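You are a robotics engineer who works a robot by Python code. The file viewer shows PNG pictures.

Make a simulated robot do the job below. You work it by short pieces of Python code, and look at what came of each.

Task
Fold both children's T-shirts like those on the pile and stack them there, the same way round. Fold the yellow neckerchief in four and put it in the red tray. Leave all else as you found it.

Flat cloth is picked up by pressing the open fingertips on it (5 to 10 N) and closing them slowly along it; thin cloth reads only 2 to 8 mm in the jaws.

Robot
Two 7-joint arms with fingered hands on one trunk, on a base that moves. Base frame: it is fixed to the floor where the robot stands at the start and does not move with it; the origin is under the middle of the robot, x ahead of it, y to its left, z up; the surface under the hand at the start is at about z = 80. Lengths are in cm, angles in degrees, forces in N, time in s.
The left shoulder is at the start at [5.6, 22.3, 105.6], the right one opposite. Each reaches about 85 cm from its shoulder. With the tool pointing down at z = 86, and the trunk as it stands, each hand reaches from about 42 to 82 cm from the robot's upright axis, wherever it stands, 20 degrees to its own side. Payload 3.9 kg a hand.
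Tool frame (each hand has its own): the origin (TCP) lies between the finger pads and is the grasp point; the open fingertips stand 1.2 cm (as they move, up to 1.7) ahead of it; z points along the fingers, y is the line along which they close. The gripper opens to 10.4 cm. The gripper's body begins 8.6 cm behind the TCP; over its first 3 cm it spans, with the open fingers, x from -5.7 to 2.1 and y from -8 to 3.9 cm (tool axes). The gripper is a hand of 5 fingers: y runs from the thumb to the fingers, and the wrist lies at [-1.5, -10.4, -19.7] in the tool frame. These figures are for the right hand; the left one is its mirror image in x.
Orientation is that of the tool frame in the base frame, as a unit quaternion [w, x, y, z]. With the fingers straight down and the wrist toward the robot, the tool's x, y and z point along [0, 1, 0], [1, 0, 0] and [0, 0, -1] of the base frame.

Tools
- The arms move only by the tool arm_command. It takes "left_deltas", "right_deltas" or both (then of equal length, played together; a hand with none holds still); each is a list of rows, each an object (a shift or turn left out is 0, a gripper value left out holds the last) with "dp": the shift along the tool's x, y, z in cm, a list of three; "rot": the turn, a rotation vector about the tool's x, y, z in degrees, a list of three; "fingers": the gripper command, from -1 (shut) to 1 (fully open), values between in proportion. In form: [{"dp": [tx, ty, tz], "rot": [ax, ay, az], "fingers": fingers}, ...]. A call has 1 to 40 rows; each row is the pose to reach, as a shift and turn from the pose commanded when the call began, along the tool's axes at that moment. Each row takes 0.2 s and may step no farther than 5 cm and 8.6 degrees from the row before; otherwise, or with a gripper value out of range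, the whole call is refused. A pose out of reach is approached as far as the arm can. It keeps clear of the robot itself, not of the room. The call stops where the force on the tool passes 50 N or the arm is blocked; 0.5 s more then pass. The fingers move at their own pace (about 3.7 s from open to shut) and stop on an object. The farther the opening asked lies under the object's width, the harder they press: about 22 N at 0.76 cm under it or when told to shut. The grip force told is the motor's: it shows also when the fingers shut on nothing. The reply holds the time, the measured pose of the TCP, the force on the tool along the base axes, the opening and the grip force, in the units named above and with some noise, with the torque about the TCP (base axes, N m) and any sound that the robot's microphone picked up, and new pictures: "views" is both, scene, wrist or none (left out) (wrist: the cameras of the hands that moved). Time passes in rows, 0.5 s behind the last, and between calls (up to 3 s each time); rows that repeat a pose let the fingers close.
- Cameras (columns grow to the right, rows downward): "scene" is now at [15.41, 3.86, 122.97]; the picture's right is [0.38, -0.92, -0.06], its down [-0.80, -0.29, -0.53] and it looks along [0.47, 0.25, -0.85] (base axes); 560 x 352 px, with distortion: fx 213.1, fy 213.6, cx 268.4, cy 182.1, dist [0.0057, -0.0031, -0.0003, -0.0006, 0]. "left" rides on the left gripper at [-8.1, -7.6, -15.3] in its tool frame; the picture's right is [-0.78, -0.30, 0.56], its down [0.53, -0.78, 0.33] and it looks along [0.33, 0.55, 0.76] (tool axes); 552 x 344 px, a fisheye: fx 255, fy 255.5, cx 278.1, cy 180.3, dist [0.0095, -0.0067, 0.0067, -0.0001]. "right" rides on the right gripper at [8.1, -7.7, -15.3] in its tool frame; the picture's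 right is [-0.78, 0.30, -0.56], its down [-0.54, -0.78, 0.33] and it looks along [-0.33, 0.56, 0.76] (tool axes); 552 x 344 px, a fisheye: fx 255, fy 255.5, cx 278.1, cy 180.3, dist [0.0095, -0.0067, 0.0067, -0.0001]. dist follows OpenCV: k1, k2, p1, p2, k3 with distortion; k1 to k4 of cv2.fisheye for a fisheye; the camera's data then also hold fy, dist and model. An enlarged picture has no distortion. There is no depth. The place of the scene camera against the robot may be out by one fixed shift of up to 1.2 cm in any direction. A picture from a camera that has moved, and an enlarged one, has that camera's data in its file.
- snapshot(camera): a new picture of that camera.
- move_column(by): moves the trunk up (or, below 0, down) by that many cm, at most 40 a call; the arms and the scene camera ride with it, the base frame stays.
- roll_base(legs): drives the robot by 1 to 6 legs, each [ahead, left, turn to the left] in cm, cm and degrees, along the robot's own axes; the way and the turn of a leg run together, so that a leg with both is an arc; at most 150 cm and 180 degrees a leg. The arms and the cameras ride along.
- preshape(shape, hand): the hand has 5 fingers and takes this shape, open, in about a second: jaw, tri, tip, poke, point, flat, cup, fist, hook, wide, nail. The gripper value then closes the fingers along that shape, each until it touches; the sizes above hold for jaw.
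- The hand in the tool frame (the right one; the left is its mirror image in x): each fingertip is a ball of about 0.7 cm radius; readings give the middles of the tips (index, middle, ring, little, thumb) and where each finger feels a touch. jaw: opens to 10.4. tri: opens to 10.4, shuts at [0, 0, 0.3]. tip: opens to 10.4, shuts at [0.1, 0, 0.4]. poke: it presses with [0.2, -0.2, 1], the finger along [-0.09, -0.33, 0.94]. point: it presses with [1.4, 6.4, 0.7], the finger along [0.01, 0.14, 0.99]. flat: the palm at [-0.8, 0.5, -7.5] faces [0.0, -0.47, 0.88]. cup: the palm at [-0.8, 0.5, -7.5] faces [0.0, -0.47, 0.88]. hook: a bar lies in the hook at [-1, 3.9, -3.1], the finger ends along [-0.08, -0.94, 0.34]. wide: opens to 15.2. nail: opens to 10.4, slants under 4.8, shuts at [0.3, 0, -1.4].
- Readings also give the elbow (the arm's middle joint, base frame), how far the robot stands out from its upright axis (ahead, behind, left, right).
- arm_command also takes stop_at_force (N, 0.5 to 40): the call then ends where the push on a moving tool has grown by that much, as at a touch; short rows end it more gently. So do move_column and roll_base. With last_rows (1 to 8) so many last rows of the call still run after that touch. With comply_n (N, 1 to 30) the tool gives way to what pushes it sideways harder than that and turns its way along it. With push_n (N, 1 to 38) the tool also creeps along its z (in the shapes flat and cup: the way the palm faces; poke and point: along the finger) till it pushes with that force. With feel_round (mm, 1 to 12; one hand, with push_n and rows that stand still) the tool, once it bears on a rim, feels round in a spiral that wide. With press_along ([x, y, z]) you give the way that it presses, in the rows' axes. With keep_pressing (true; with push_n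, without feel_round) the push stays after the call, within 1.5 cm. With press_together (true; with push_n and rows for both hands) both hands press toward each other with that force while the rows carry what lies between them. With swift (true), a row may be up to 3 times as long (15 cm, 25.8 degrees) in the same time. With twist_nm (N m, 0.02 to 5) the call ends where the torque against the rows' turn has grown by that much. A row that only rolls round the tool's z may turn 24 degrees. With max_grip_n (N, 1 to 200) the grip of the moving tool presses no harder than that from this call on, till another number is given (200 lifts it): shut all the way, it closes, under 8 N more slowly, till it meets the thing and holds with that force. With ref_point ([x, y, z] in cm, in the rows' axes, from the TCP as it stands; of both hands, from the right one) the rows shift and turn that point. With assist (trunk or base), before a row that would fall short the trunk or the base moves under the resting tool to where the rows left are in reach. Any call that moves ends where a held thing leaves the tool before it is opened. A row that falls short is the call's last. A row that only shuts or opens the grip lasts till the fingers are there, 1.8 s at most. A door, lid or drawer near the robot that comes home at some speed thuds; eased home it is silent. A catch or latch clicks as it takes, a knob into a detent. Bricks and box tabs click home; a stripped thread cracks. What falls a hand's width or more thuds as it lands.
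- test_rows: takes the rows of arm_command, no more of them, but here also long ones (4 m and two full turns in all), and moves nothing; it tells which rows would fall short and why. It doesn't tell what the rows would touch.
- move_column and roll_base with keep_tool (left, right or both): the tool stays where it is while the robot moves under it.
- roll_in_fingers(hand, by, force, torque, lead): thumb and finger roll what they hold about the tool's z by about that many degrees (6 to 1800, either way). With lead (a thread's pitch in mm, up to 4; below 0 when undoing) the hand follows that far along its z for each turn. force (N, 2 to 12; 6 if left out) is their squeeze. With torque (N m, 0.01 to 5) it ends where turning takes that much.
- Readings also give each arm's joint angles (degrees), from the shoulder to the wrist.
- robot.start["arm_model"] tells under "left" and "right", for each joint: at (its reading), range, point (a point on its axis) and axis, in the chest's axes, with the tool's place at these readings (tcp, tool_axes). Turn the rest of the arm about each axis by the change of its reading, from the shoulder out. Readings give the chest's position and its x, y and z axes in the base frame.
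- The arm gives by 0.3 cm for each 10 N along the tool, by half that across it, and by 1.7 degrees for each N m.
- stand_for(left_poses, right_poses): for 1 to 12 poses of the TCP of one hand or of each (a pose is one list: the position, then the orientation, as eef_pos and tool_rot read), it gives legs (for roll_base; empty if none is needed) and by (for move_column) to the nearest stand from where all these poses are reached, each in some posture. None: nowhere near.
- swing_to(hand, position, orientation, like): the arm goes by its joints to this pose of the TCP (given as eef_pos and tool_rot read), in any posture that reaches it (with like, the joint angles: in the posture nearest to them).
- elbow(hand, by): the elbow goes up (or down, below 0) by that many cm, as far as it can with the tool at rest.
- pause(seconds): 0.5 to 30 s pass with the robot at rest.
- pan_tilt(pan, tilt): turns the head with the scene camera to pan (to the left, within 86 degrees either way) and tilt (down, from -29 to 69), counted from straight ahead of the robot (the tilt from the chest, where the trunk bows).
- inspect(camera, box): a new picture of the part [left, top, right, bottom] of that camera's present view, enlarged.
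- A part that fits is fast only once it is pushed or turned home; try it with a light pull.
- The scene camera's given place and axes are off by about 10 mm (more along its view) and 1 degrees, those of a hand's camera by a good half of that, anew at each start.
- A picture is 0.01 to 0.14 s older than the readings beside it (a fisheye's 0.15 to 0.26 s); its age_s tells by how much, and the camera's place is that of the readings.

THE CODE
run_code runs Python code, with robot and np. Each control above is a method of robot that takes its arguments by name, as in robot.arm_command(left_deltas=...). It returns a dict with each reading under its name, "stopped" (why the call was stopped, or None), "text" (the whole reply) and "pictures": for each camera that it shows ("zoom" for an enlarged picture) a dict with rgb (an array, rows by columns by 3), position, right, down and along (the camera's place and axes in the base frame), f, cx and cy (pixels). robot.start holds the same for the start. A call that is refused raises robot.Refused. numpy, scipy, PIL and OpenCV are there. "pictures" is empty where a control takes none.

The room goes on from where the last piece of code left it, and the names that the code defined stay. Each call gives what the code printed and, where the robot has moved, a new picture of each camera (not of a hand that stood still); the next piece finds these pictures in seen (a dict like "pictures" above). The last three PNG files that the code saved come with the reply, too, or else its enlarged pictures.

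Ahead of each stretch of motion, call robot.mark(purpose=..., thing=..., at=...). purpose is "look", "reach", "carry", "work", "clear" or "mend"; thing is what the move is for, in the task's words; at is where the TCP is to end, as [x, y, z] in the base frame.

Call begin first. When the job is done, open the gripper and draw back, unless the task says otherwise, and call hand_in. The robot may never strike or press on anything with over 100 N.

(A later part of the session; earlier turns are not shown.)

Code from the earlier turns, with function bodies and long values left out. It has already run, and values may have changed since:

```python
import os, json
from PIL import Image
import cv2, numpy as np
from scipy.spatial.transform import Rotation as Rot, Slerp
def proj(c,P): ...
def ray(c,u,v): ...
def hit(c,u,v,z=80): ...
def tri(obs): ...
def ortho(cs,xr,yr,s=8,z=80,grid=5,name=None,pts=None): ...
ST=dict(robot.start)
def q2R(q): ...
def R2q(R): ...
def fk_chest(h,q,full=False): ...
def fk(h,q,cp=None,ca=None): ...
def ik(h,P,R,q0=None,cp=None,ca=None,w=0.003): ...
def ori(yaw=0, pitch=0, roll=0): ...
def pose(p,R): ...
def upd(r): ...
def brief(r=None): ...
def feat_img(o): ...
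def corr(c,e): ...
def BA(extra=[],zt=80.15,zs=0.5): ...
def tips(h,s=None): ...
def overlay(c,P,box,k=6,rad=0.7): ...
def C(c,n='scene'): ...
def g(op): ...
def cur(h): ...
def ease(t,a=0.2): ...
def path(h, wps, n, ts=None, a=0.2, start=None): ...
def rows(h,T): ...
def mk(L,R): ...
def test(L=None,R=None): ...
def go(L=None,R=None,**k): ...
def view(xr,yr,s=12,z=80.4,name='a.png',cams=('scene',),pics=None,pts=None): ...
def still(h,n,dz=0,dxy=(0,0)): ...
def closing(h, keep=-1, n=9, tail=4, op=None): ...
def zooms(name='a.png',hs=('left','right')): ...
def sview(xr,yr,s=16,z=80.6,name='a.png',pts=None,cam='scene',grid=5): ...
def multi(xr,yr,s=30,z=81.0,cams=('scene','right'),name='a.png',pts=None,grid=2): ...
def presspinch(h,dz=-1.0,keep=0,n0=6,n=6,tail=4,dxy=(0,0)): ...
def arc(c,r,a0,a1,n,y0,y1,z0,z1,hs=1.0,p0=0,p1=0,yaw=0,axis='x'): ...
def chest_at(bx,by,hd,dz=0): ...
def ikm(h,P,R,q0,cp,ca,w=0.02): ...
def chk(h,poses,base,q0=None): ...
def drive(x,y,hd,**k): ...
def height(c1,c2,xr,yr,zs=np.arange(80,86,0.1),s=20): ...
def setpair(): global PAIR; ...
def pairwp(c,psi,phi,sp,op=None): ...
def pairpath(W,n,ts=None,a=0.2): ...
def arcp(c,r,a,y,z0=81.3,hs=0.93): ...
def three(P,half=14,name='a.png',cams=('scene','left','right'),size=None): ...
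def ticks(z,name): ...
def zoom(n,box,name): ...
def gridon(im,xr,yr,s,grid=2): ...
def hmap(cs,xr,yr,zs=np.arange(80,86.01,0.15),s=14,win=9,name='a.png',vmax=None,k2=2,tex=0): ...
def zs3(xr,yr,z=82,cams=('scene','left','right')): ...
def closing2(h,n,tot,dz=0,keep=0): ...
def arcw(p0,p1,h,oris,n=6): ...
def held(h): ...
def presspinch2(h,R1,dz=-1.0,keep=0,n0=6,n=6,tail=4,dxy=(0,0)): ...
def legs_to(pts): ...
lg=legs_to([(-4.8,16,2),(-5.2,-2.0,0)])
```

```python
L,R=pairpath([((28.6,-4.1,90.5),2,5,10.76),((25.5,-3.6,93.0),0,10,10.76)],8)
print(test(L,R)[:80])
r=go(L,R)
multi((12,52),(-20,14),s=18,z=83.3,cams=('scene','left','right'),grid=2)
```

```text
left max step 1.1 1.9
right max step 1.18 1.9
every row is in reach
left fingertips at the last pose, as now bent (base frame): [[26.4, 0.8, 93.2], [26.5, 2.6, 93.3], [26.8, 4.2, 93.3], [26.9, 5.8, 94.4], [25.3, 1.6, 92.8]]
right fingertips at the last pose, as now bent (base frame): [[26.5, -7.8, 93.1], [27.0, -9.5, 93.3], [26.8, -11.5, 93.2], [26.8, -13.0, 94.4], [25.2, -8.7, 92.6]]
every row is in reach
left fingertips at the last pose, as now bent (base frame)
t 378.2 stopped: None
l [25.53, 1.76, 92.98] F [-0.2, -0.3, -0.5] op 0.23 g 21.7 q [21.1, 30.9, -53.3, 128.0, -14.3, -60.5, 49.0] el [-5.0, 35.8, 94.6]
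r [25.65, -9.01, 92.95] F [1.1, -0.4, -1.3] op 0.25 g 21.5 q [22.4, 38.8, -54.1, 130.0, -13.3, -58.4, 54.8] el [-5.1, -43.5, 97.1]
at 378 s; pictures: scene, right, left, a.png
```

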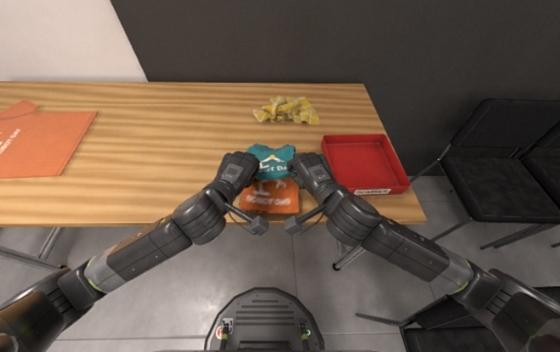

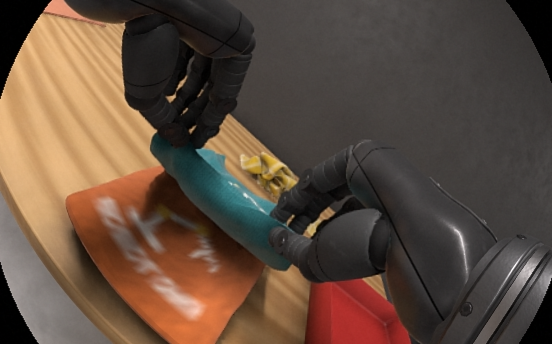

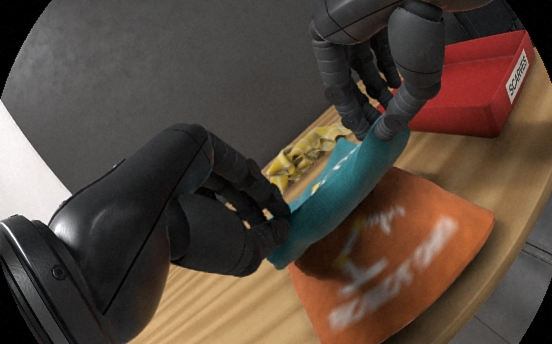

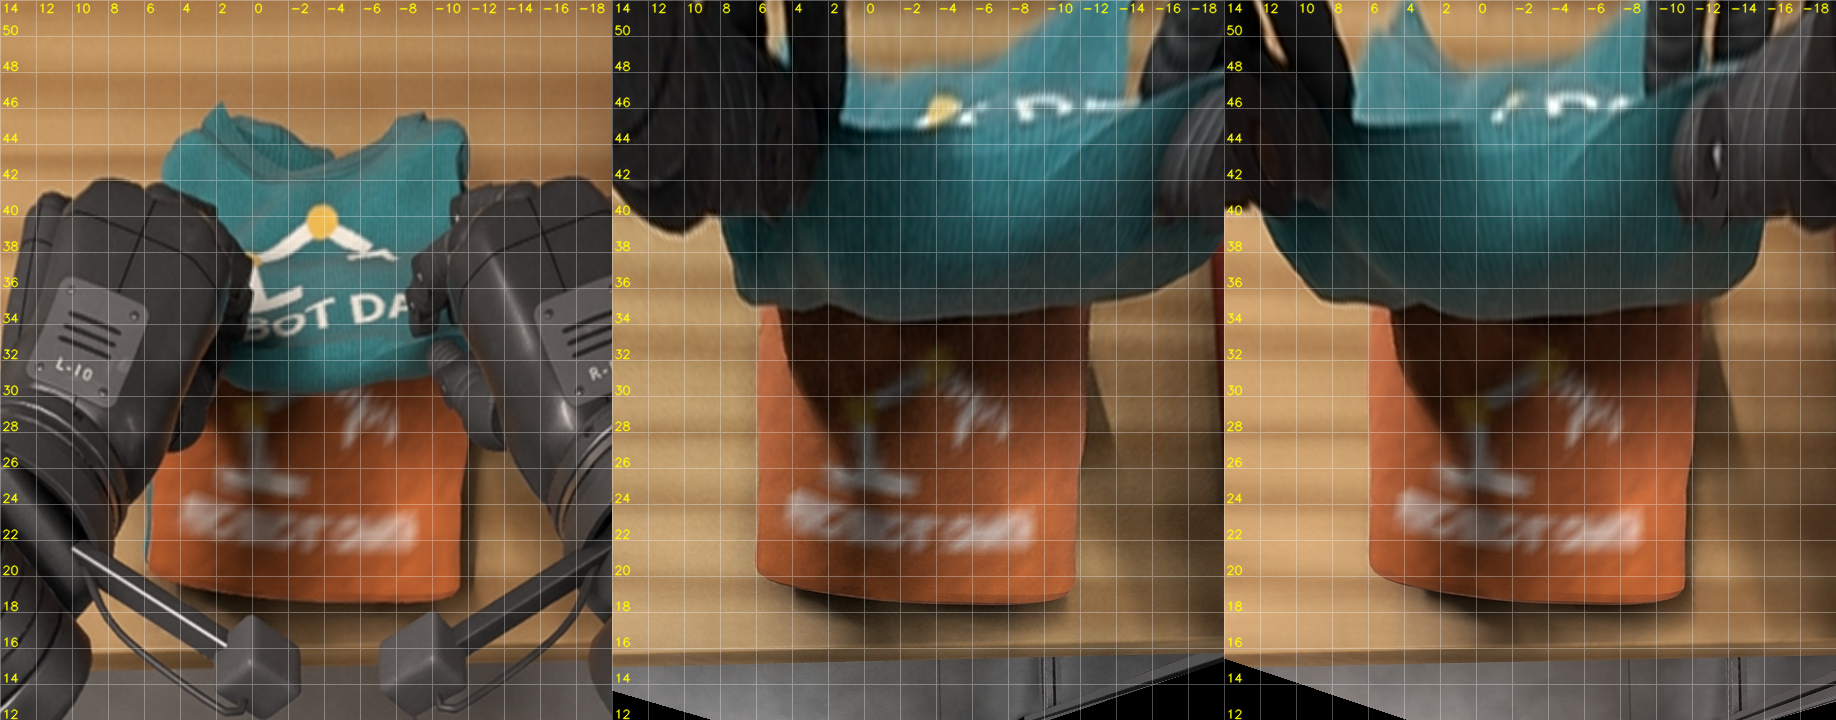

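```python
L,R=pairpath([((22.3,-3.3,92.0),-2,8,10.8),((20.8,-3.2,89.0),-3,3,10.9),((20.5,-3.2,86.4),-3,0,11.0)],10)
print(test(L,R)[:80])
r=go(L,R)
multi((12,52),(-20,14),s=18,z=85.5,cams=('scene','left','right'),grid=2)
```

```text
left max step 1.28 1.8
right max step 1.32 1.8
every row is in reach
left fingertips at the last pose, as now bent (base frame): [[21.8, 1.5, 86.4], [21.8, 3.1, 86.4], [22.3, 4.6, 86.5], [22.6, 6.3, 87.6], [20.7, 2.3, 86.4]]
right fingertips at the last pose, as now bent (base frame): [[21.1, -7.5, 86.4], [21.6, -9.2, 86.4], [21.2, -11.2, 86.5], [21.4, -12.7, 87.6], [19.7, -8.3, 86.2]]
every row is in reach
left fingertips at the last pose, as now bent (base frame)
t 381.3 stopped: None
l [20.8, 2.31, 86.42] F [-0.8, -0.9, 1.2] op 0.02 g 22.2 q [15.8, 35.0, -55.7, 127.3, -9.8, -57.7, 50.4] el [-7.9, 37.8, 94.8]
r [20.12, -8.62, 86.49] F [0.3, -0.2, -0.6] op 0.25 g 21.9 q [14.4, 37.3, -56.9, 130.1, -16.2, -63.2, 58.2] el [-8.5, -42.8, 95.3]
at 382 s; pictures: scene, right, left, a.png
```

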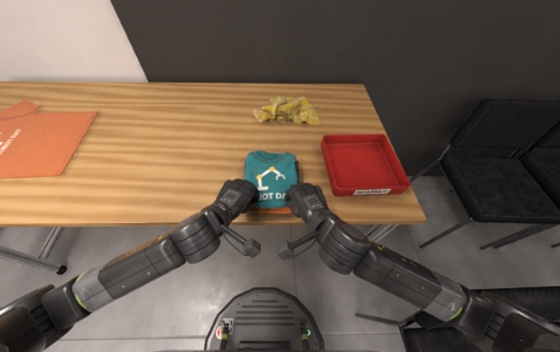

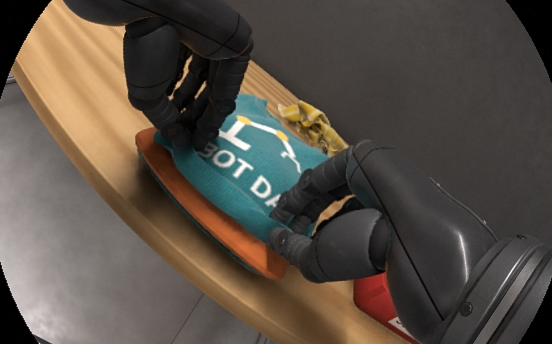

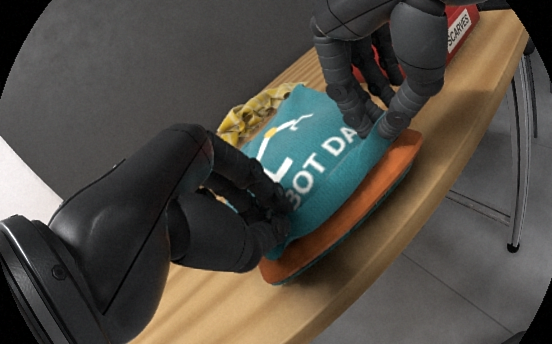

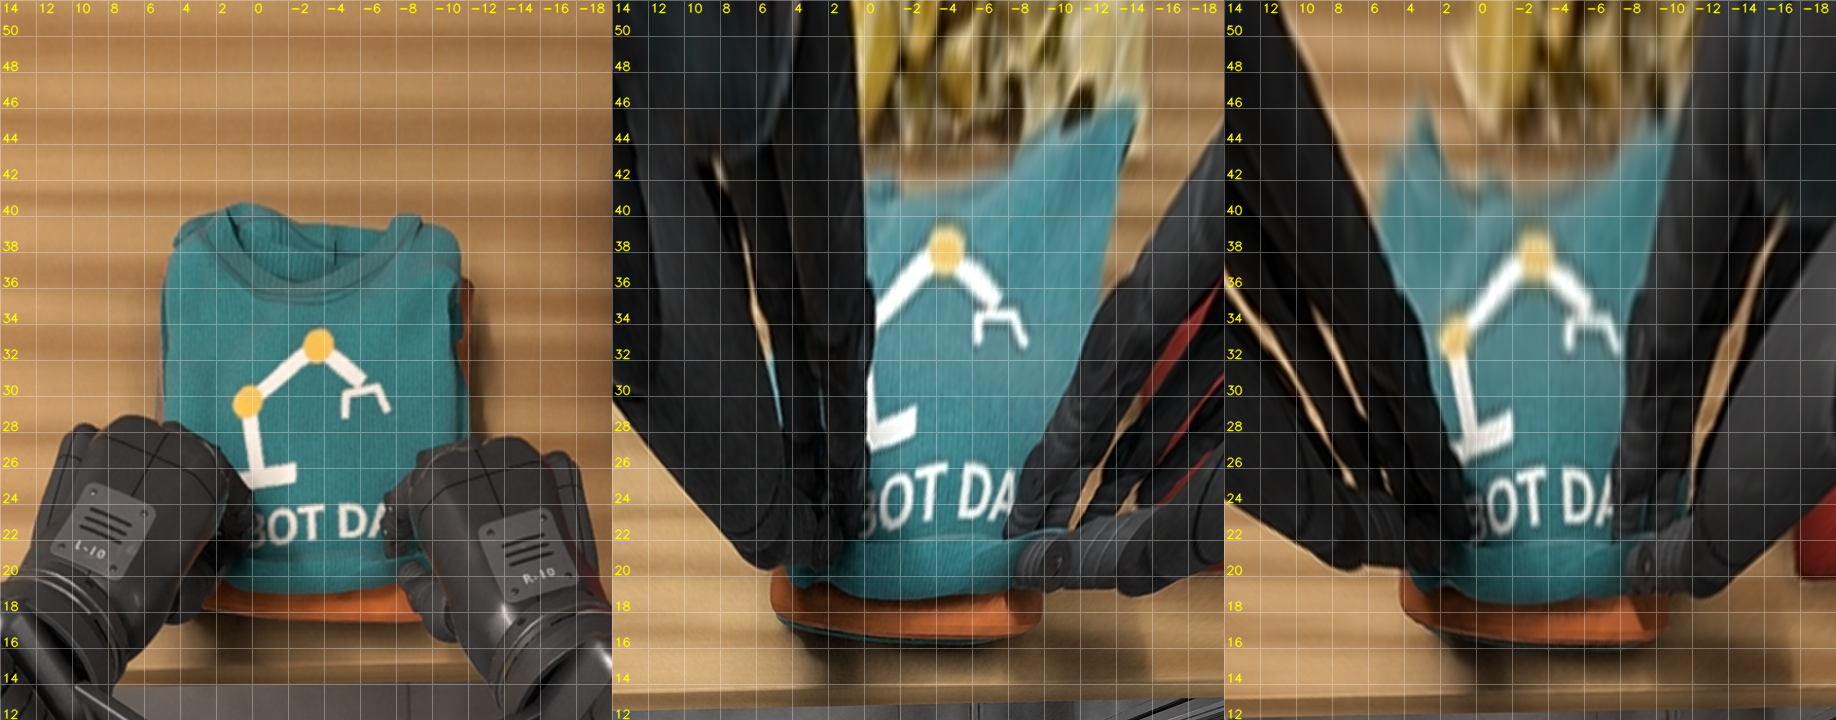

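```python
robot.mark(purpose='clear',thing='folded teal T-shirt on the pile',at=[18,-3.2,90.5])
W={}
for h in ['left','right']:
    p,R=cur(h); y=R.apply([0,1,0]); y[2]=0; y/=np.linalg.norm(y)
    W[h]=path(h,[(p-0.6*y+[0,0,0.3],R,2.0),(p-0.8*y+[0,0,2.0],R,2.2),(p-1.2*y+[0,0,4.0],R,2.0)],8,ts=[4,6,8],a=0)
print(test(W['left'],W['right'])[:80])
for h,s in (('left',1),('right',-1)):
    p,R=cur(h)
    chk(h,[((15.6,p[1],83.2),Rot.from_euler('y',-5,degrees=True)*R)],tuple(ST['robot x, y, heading']))
r=go(W['left'],W['right'])
multi((12,52),(-20,14),s=18,z=83.3,cams=('scene','left','right'),grid=2)
```

```text
left max step 1.06 0.0
right max step 1.06 0.0
every row is in reach
left fingertips at the last pose, as now bent (base frame): [[20.5, 1.5, 90.4], [20.6, 3.6, 90.3], [21.0, 5.2, 90.4], [21.4, 6.8, 91.5], [19.6, 2.5, 90.4]]
right fingertips at the last pose, as now bent (base frame): [[20.0, -7.9, 90.4], [20.5, -9.6, 90.4], [20.1, -11.6, 90.5], [20.2, -13.0, 91.6], [18.6, -8.8, 90.2]]
every row is in reach
left fingertips at the last pose, as now bent (base frame)
   l [16.  2. 83.] err 0.0 margin 16 [  2.  36. -57. 128. -31. -50.  57.] el [-15.  38.  94.]
   r [16. -9. 83.] err 0.0 margin 15 [  3.  38. -60. 129. -37. -57.  66.] el [-14. -43.  94.]
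t 383.8 stopped: None
l [19.75, 2.84, 90.39] F [0.0, -0.1, 0.2] op 1.96 g 0.0 q [18.5, 36.5, -55.0, 134.6, -5.8, -65.0, 49.3] el [-6.7, 38.5, 95.6]
r [18.96, -8.98, 90.42] F [0.7, -0.3, -1.6] op 2.09 g 0.1 q [16.9, 38.2, -56.3, 137.5, -12.3, -70.7, 56.1] el [-7.5, -43.2, 95.9]
at 384 s; pictures: scene, right, left, a.png
```

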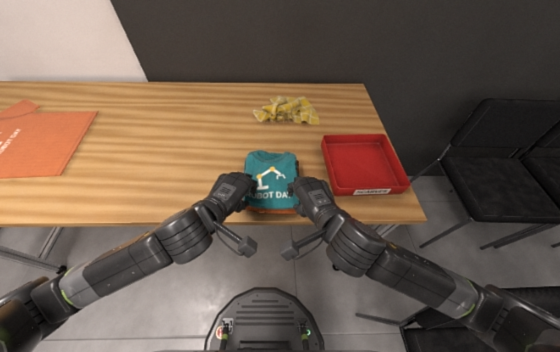

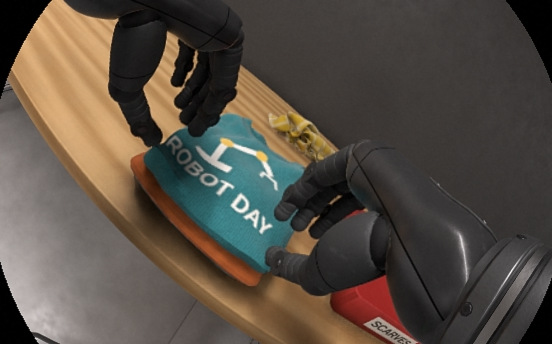

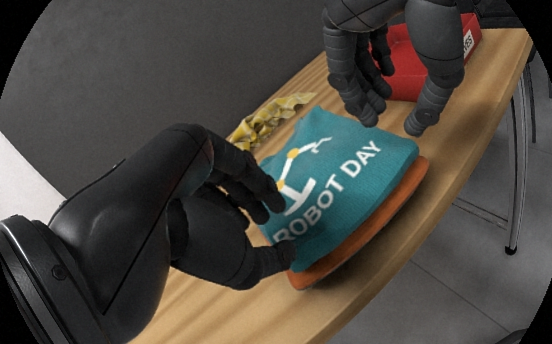

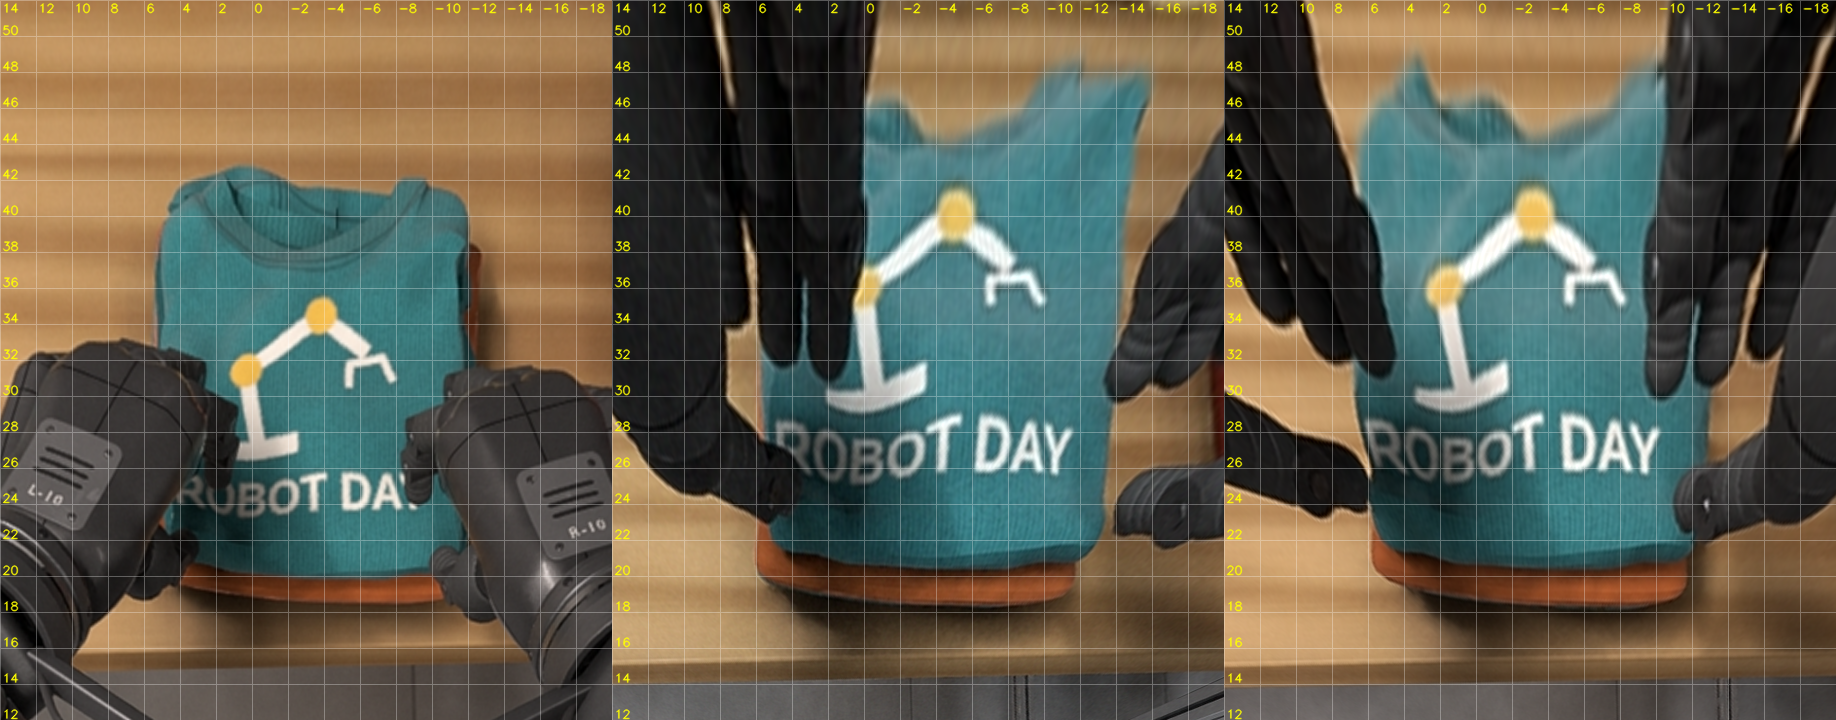

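```python
robot.mark(purpose='mend',thing='top shirt of the pile, slid 3 cm: push it back',at=[19.4,-3.2,83.0])
W={}
for h,y in (('left',2.0),('right',-8.4)):
    p,R=cur(h); R2=Rot.from_euler('z',2,degrees=True)*Rot.from_euler('y',-5,degrees=True)*R
    W[h]=path(h,[((16.3,y,89.3),R2,0.8),((15.3,y,86.0),R2,0),((15.6,y,83.3),R2,0)],9)
print(test(W['left'],W['right'])[:80])
r=go(W['left'],W['right'],stop_at_force=6) if False else go(W['left'],W['right'])
print(np.round(tips('left'),1),np.round(tips('right'),1))
zooms('z.png')
```

```text
left max step 1.53 2.0
right max step 1.37 2.3
every row is in reach
left fingertips at the last pose, as now bent (base frame): [[16.9, 0.8, 83.8], [17.5, 2.3, 83.8], [18.0, 3.9, 84.2], [18.2, 5.5, 85.3], [14.2, 2.5, 82.2]]
right fingertips at the last pose, as now bent (base frame): [[17.1, -7.3, 83.8], [17.6, -8.9, 83.8], [18.0, -10.5, 84.1], [18.1, -12.1, 85.2], [14.3, -8.8, 82.2]]
every row is in reach
left fingertips at the last pose, as now bent (base frame)
t 386.6 stopped: None
l [15.58, 2.0, 83.28] F [-0.3, 0.2, 0.3] op 0.0 g 3.1 q [4.1, 35.3, -60.1, 127.8, -32.8, -54.2, 59.5] el [-13.5, 37.8, 93.7]
r [15.66, -8.34, 83.29] F [0.8, -0.6, -1.3] op 0.0 g 3.1 q [4.7, 39.7, -61.3, 129.1, -35.4, -55.7, 66.9] el [-13.2, -43.8, 95.1]
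[[16.   1.2 83.2]
 [16.5  2.9 83.1]
 [16.8  4.4 83.5]
 [17.   5.9 84.6]
 [15.3  2.1 82.9]] [[ 16.1  -7.5  83.2]
 [ 16.4  -9.2  83.1]
 [ 16.9 -10.9  83.5]
 [ 17.  -12.4  84.6]
 [ 15.4  -8.3  82.9]]
at 387 s; pictures: scene, right, left, z.png
```

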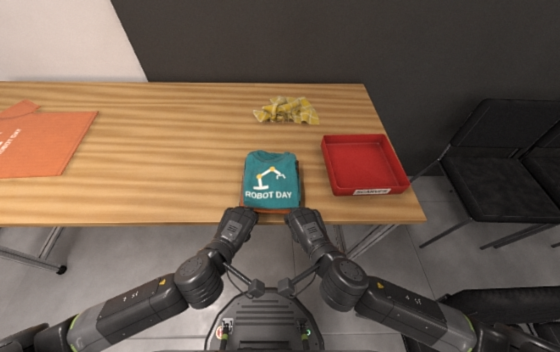

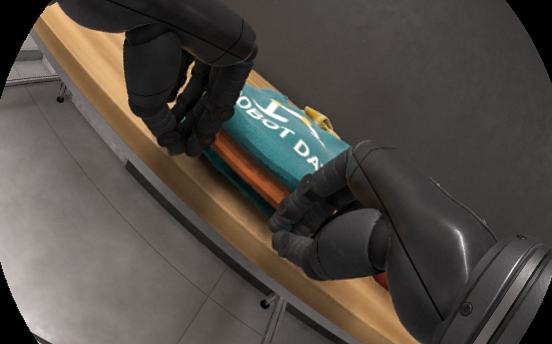

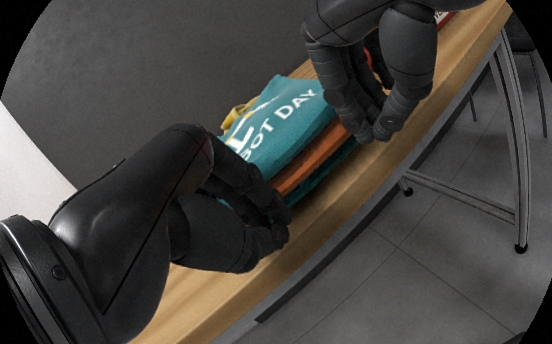

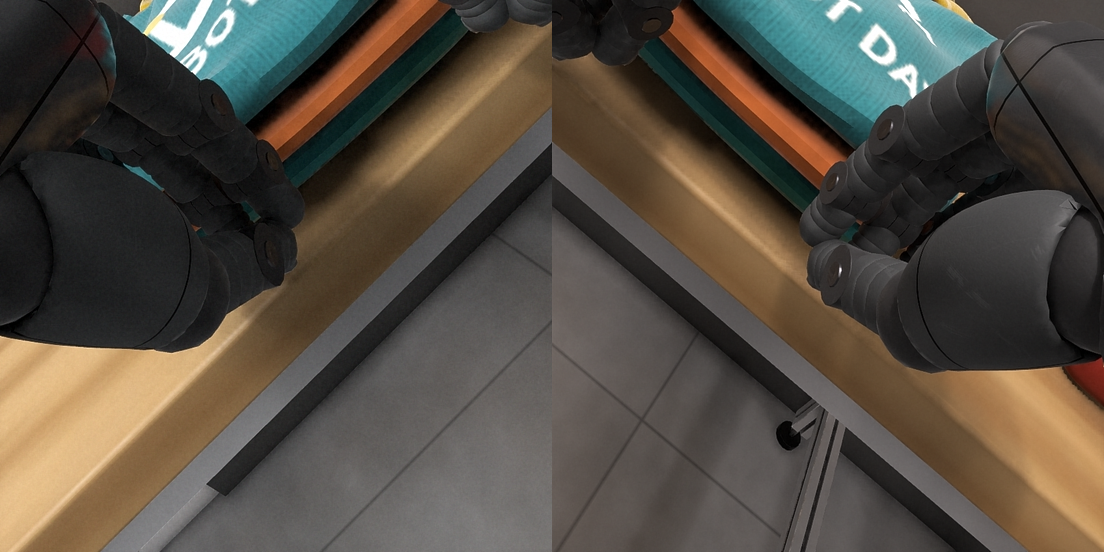

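```python
W={}
for h in ('left','right'):
    p,R=cur(h)
    W[h]=path(h,[(p+[0.8,0,-0.4],R,None),(p+[4.1,-0.3,-0.4],R,None)],9)
r=go(W['left'],W['right'],stop_at_force=8)
multi((12,52),(-20,14),s=18,z=83.3,cams=('scene','left','right'),grid=2)
zooms('z.png')
```

```text
t 389.1 stopped: None
l [19.68, 1.68, 82.87] F [-0.9, -0.3, -0.2] op 0.0 g 22.5 q [9.4, 33.2, -58.4, 122.4, -27.0, -51.8, 58.0] el [-10.9, 36.9, 93.4]
r [19.82, -8.68, 82.95] F [0.5, -0.4, -1.4] op 0.0 g 22.3 q [9.8, 38.7, -59.1, 124.1, -29.1, -52.5, 65.6] el [-10.8, -43.4, 95.1]
at 391 s; pictures: scene, right, left, a.png, z.png
```

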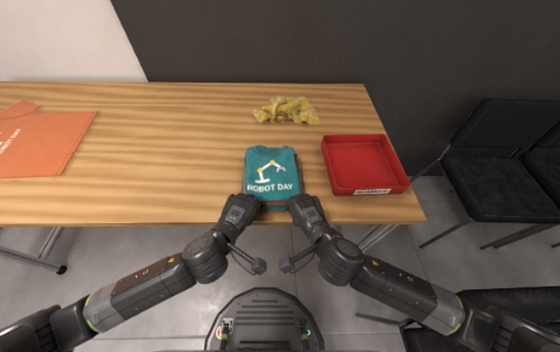

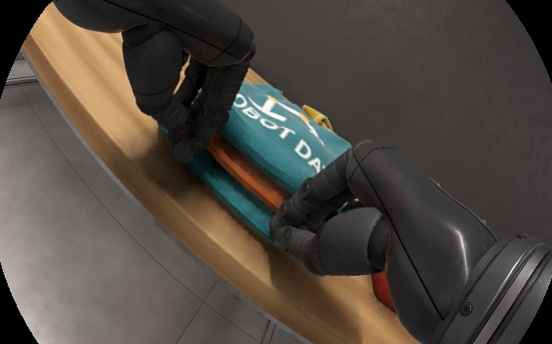

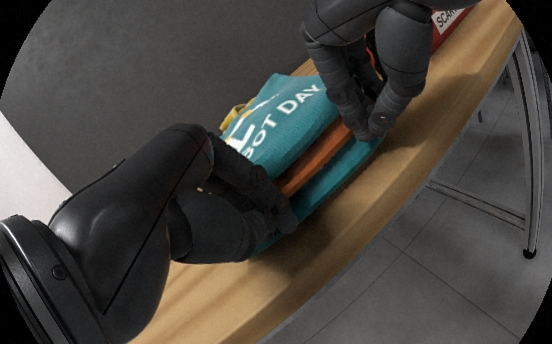

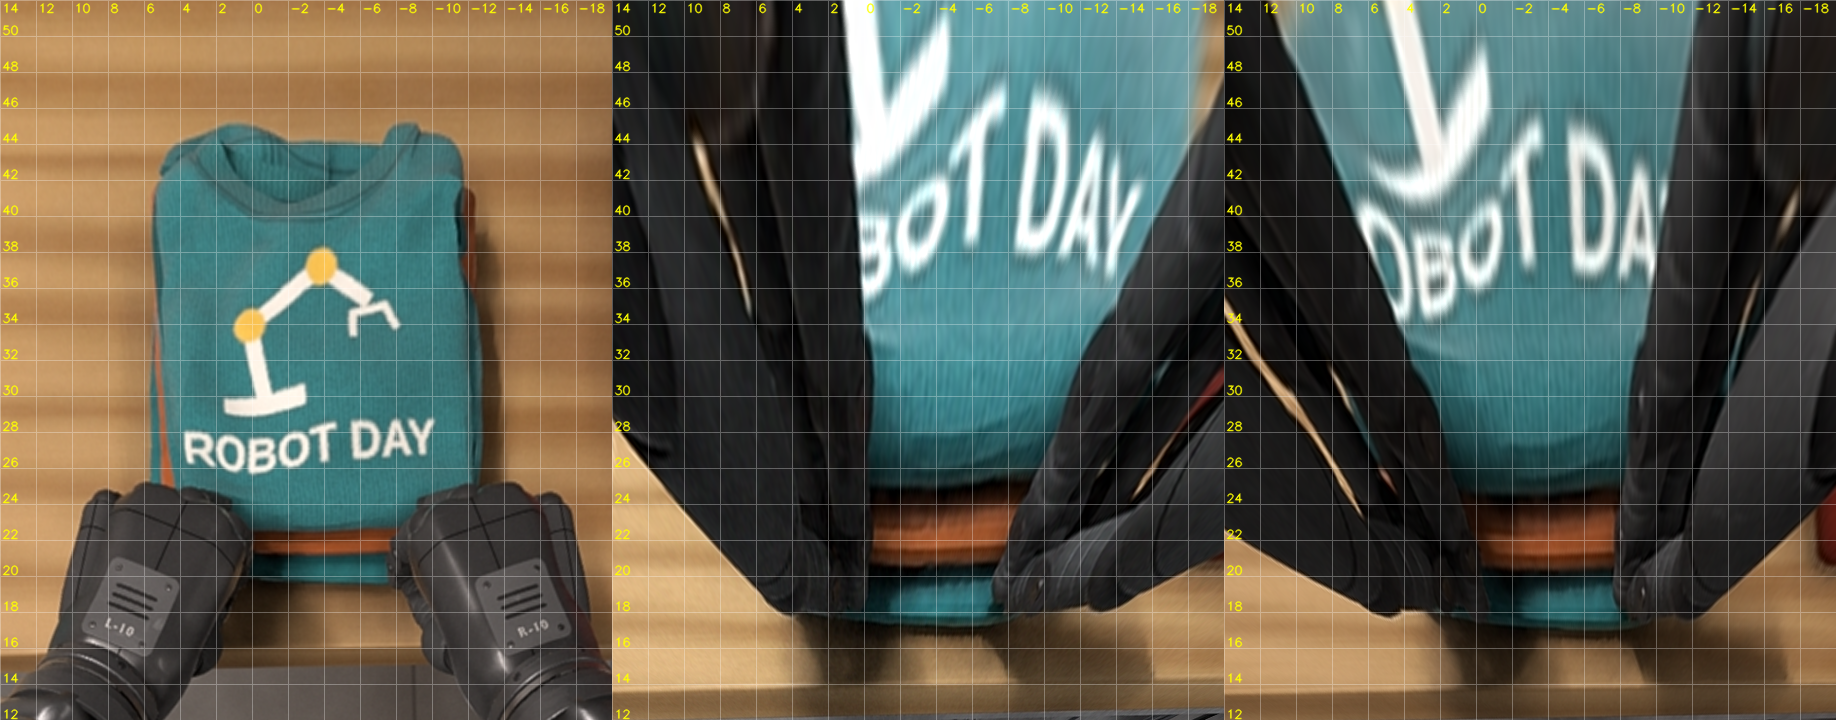

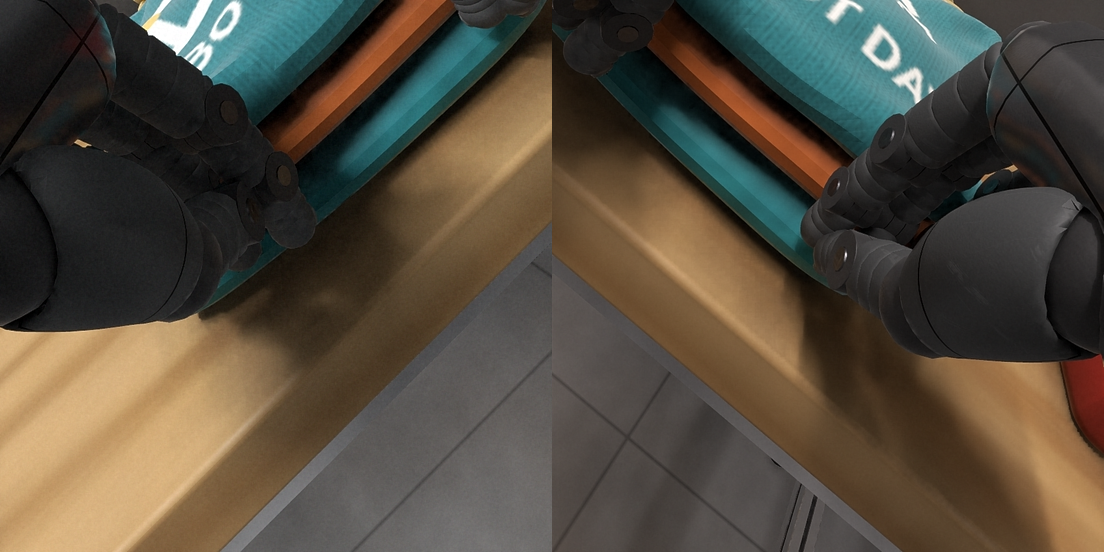

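```python
robot.mark(purpose='clear',thing='pile',at=[25,-3,97])
b=np.array(ST['robot x, y, heading'])
W={}
for h,s in (('left',1),('right',-1)):
    p,R=cur(h)
    W[h]=path(h,[(p+[-2.0,s*1.0,2.0],R,1.0),(p+[-1.5,s*6,9],ori(-s*10,20,-s*4),2.5),((b[0]+47,b[1]+s*21,97),ori(0,5,0),2.5)],14)
print(test(W['left'],W['right'])[:80])
r=go(W['left'],W['right'])
robot.mark(purpose='reach',thing='orange T-shirt, shoulder and hem',at=[57,89,82.6])
r=drive(-3,84,4.7)
sview((12,85),(55,125),s=13,z=80.6,name='a.png')
```

```text
left max step 2.92 4.2
right max step 2.77 3.3
every row is in reach
left fingertips at the last pose, as now bent (base frame): [[29.7, 18.1, 96.9], [29.8, 19.9, 96.9], [29.5, 21.5, 97.1], [29.6, 23.0, 98.4], [30.8, 18.9, 97.6]]
right fingertips at the last pose, as now bent (base frame): [[30.3, -22.6, 96.6], [29.9, -24.2, 96.6], [29.7, -26.0, 97.0], [29.8, -27.4, 98.2], [29.7, -23.3, 96.9]]
every row is in reach
left fingertips at the last pose, as now bent (base frame)
t 394.9 stopped: None
l [29.63, 18.76, 97.15] F [-0.4, -0.4, 0.2] op 2.53 g 0.1 q [36.6, 39.7, -32.6, 122.4, 28.4, -92.6, 43.9] el [0.4, 40.5, 101.3]
r [29.63, -23.22, 97.02] F [0.3, 0.1, -0.7] op 2.58 g 0.0 q [40.7, 46.0, -39.3, 122.8, 31.7, -88.3, 49.7] el [0.5, -46.9, 104.1]
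t 399.8 stopped: None
l [40.92, 109.61, 97.12] F [0.0, -0.1, -0.1] op 2.53 g 0.1 q [36.6, 39.7, -32.6, 122.4, 28.4, -92.5, 43.9] el [9.7, 128.5, 101.2]
r [44.9, 67.85, 96.99] F [0.3, 0.1, -0.5] op 2.58 g 0.1 q [40.8, 45.9, -39.4, 122.7, 31.7, -88.3, 49.7] el [18.1, 41.6, 104.1]
base [-4.12, 84.35, 5.5]
at 400 s; pictures: scene, right, left, a.png
```

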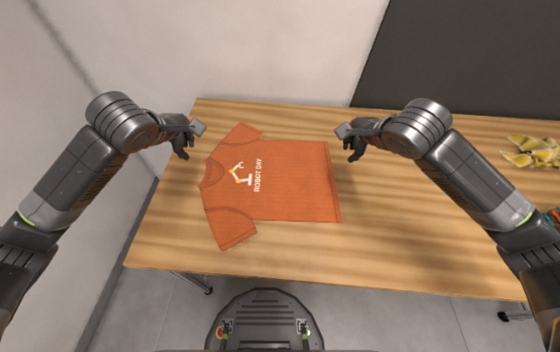

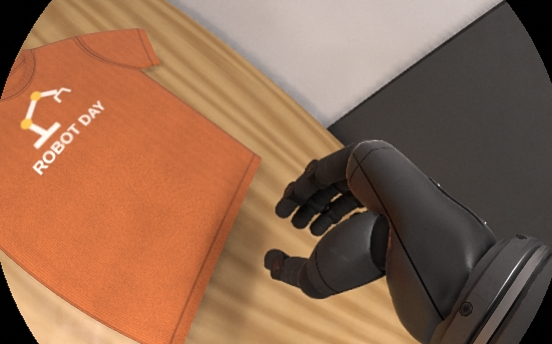

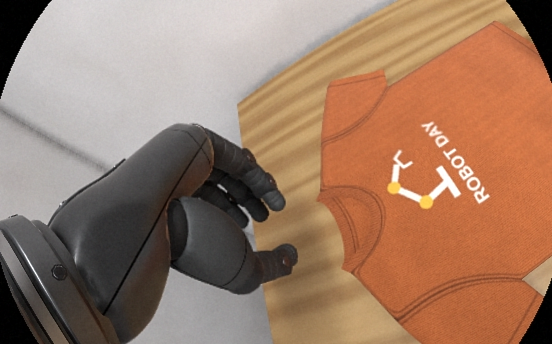

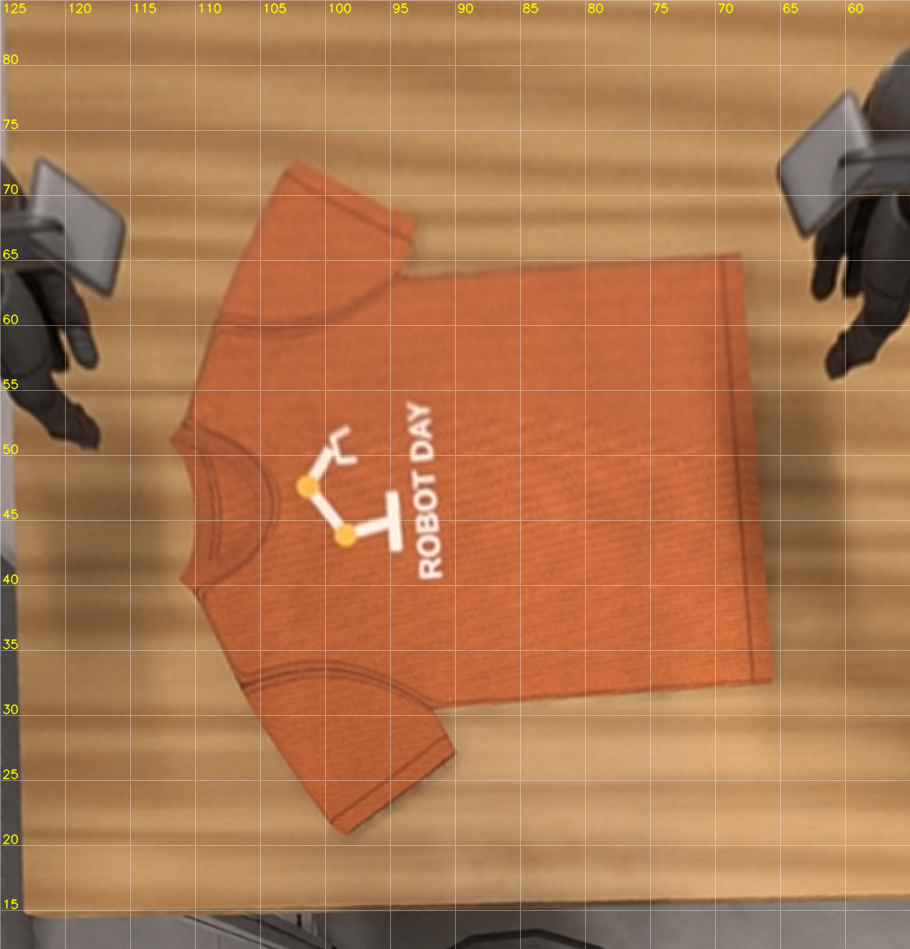

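```python
c=C(seen['scene'],'scene')
print('wall foot',hit(c,72,345,0),hit(c,112,265,0),hit(c,150,195,0))
print({k:v for k,v in ST.items() if 'out' in k})
print(ST['text'][:1500])
a=sview((18,78),(88,118),s=16,z=80.5,name='t1.png',cam='left',grid=2)
b_=sview((18,78),(60,90),s=16,z=80.5,name='t2.png',cam='right',grid=2)
Image.fromarray(np.hstack([np.array(Image.open('t1.png')),np.array(Image.open('t2.png'))])).save('a.png'); os.remove('t1.png'); os.remove('t2.png')
```

```text
wall foot [-11.89 182.23   0.  ] [ 27.43 181.9    0.  ] [ 77.81 179.37   0.  ]
{'stands out': [53.0, 35.0, 50.0, 53.0], "left joints allow a turn about the tool's z of": [220.0, -30.0], "right joints allow a turn about the tool's z of": [40.0, -220.0]}
time: 399.8
left_eef_pos: [40.92, 109.61, 97.12]
left_tool_rot: [0.028, 0.671, 0.74, 0.032]
left_wrist_force: [0.0, -0.1, -0.1]
left_wrist_torque: [0.01, -0.02, -0.01]
left_opening: 2.53
left_grip_force: 0.1
left_shape: jaw
left_fingertips: [[-0.56, 1.86, 0.41], [1.07, 1.91, 0.39], [2.68, 2.02, -0.04], [4.32, 2.15, -1.23], [0.07, -2.08, 0.29]]
left_joint angles: [36.6, 39.7, -32.6, 122.4, 28.4, -92.5, 43.9]
left_elbow: [9.7, 128.5, 101.2]
right_eef_pos: [44.9, 67.85, 96.99]
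right_tool_rot: [0.031, 0.674, 0.738, 0.033]
right_wrist_force: [0.3, 0.1, -0.5]
right_wrist_torque: [-0.01, -0.01, -0.01]
right_opening: 2.58
right_grip_force: 0.1
right_shape: jaw
right_fingertips: [[0.61, 1.97, 0.45], [-1.1, 1.93, 0.29], [-2.79, 1.99, -0.04], [-4.31, 2.2, -1.16], [0.03, -2.04, 0.36]]
right_joint angles: [40.8, 45.9, -39.4, 122.7, 31.7, -88.3, 49.7]
right_elbow: [18.1, 41.6, 104.1]
trunk travel left (down, up): [-32.7, 6.4]
robot x, y, heading: [-4.12, 84.35, 5.5]
stands out: [53.0, 35.0, 50.0, 53.0]
chest position: [-6.44, 84.27, 121.32]
chest axes: [[0.9952, 0.0967, -0.0168], [-0.0967, 0.9953, 0.0006], [0.0168, 0.001, 0.9999]]
head pan, tilt: [0.0, 55.0]
at 400 s; pictures: a.png
```

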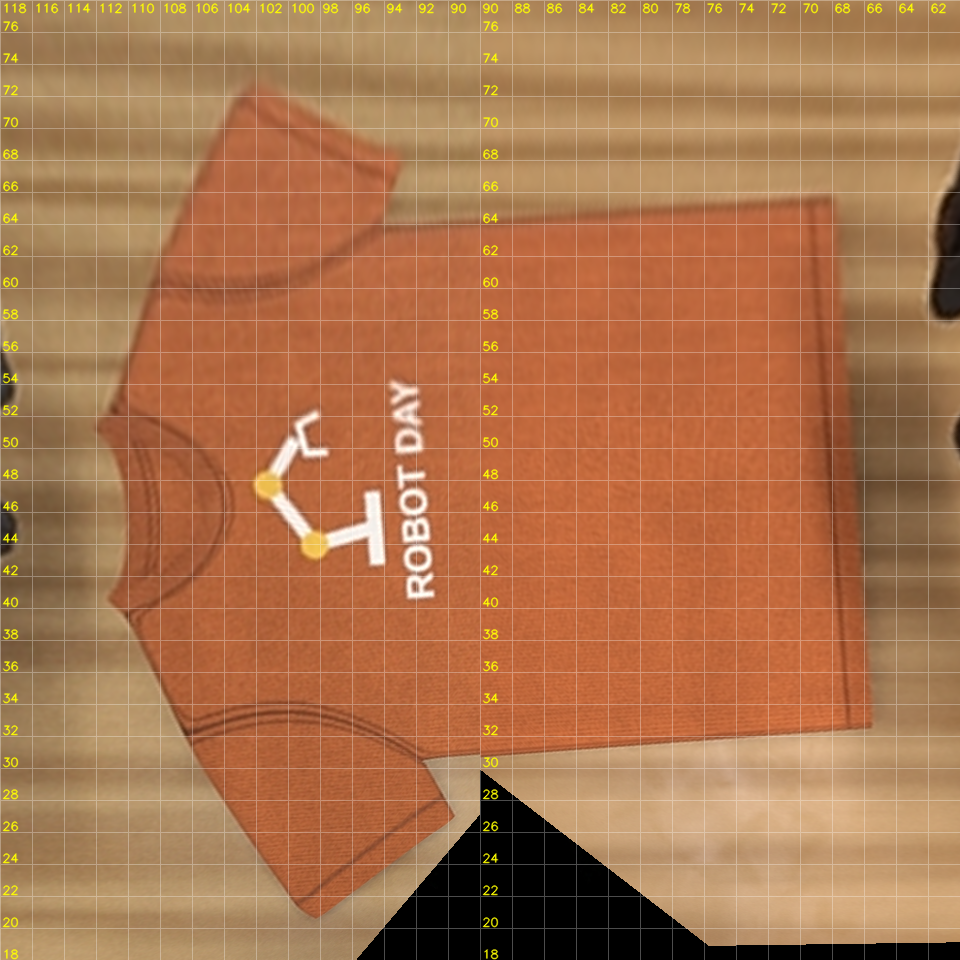

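```python
O=np.array([49.1,66.8,0]); A=np.array([-0.072,0.997,0]); B=np.array([0.997,0.072,0])
pL=O+9.2*B+40.0*A+[0,0,82.6]; pR=O+9.2*B+2.1*A+[0,0,82.6]; print(pL,pR)
Ro=ori(4,0,0)
L=path('left',[(pL+[-3,0.3,4],Ro,2.5),(pL,Ro,2.5)],10); R=path('right',[(pR+[-3,-0.3,4],Ro,2.5),(pR,Ro,2.5)],10)
print(test(L,R)[:80])
r=go(L,R)
print(np.round(tips('left'),1),np.round(tips('right'),1))
zooms('z.png')
```

```text
[ 55.39 107.34  82.6 ] [58.12 69.56 82.6 ]
left max step 2.62 0.8
right max step 2.47 0.9
every row is in reach
left fingertips at the last pose, as now bent (base frame): [[57.4, 106.9, 82.2], [57.3, 108.6, 82.2], [57.2, 110.2, 82.6], [57.3, 111.8, 83.8], [53.3, 107.2, 82.3]]
right fingertips at the last pose, as now bent (base frame): [[60.1, 70.3, 82.2], [60.1, 68.6, 82.3], [60.3, 66.9, 82.6], [60.6, 65.5, 83.8], [56.2, 69.5, 82.3]]
every row is in reach
left fingertips at the last pose, as now bent (base frame)
t 402.3 stopped: None
l [55.45, 107.35, 82.6] F [0.0, -0.1, 0.3] op 2.53 g 0.0 q [44.4, 20.7, -41.5, 73.5, 22.5, -65.4, 30.9] el [16.7, 119.4, 99.8]
r [58.15, 69.62, 82.64] F [0.1, 0.1, -0.3] op 2.58 g 0.2 q [45.1, 28.1, -46.0, 77.1, 26.5, -64.3, 36.4] el [22.5, 50.5, 101.0]
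[[ 57.3 106.9  82.2]
 [ 57.3 108.5  82.2]
 [ 57.3 110.2  82.6]
 [ 57.3 111.8  83.8]
 [ 53.4 107.3  82.3]] [[60.1 70.4 82.2]
 [60.2 68.7 82.4]
 [60.3 67.  82.7]
 [60.7 65.5 83.8]
 [56.1 69.5 82.3]]
at 402 s; pictures: scene, right, left, z.png
```

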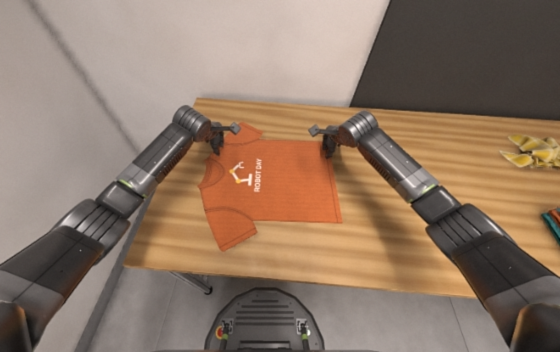

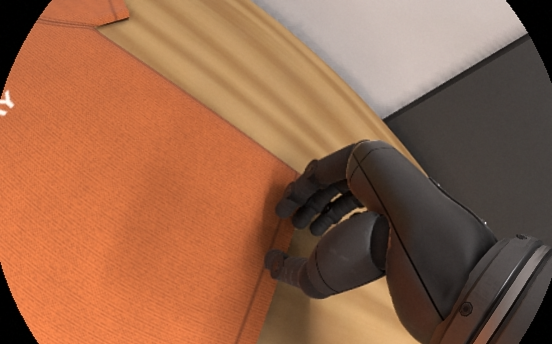

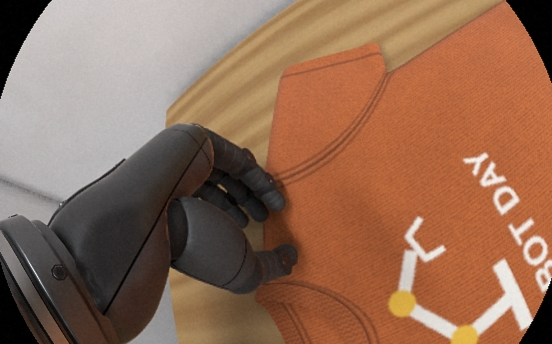

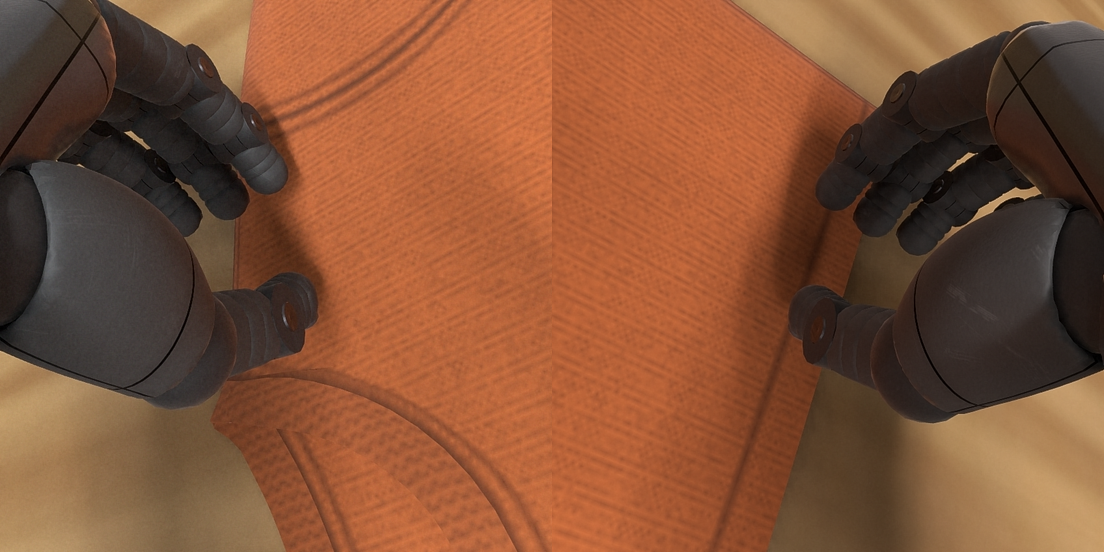

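```python
r=go(presspinch('left',dz=-1.0,keep=0,dxy=(0,-0.2)),presspinch('right',dz=-1.0,keep=0,dxy=(0,0.1)),push_n=8)
print(held('left'),held('right'))
if held('left') and held('right'):
    robot.mark(purpose='work',thing='orange T-shirt: turn over with the first side fold',at=[60,88,119])
    setpair(); c0=(cur('left')[0]+cur('right')[0])/2
    L,R=pairpath([(c0+[-0.5,0,4.5],4.1,0,38.0)],5)
    r=go(L,R)
zooms('z.png')
sview((18,80),(55,120),s=13,z=80.6,name='a.png')
```

```text
t 406.9 stopped: None
l [55.57, 107.12, 81.29] F [-0.1, -1.1, 8.5] op 0.16 g 21.7 q [43.7, 19.7, -41.7, 71.2, 21.5, -62.7, 31.0] el [16.6, 118.8, 99.4]
r [58.23, 69.87, 81.24] F [-0.4, 2.2, 8.1] op 0.53 g 21.6 q [44.2, 27.1, -46.2, 74.8, 25.4, -61.5, 36.4] el [22.3, 51.0, 100.5]
True True
centre [56.9  88.5  81.27] psi 4.1 spacing 37.34
t 408.6 stopped: stopped in row 5 (left hand): the held thing left the tool; the commanded pose is now the measured one
l [54.97, 107.57, 85.19] F [-0.4, -0.2, 0.0] op 0.0 g 22.2 q [45.0, 21.9, -40.3, 77.8, 23.3, -69.7, 30.9] el [16.7, 120.1, 100.2]
r [57.73, 69.41, 85.19] F [0.0, 0.3, -0.7] op 0.48 g 21.8 q [45.8, 29.3, -44.7, 81.1, 27.5, -68.4, 36.3] el [22.6, 49.9, 101.59]
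at 409 s; pictures: scene, right, left, z.png, a.png
```

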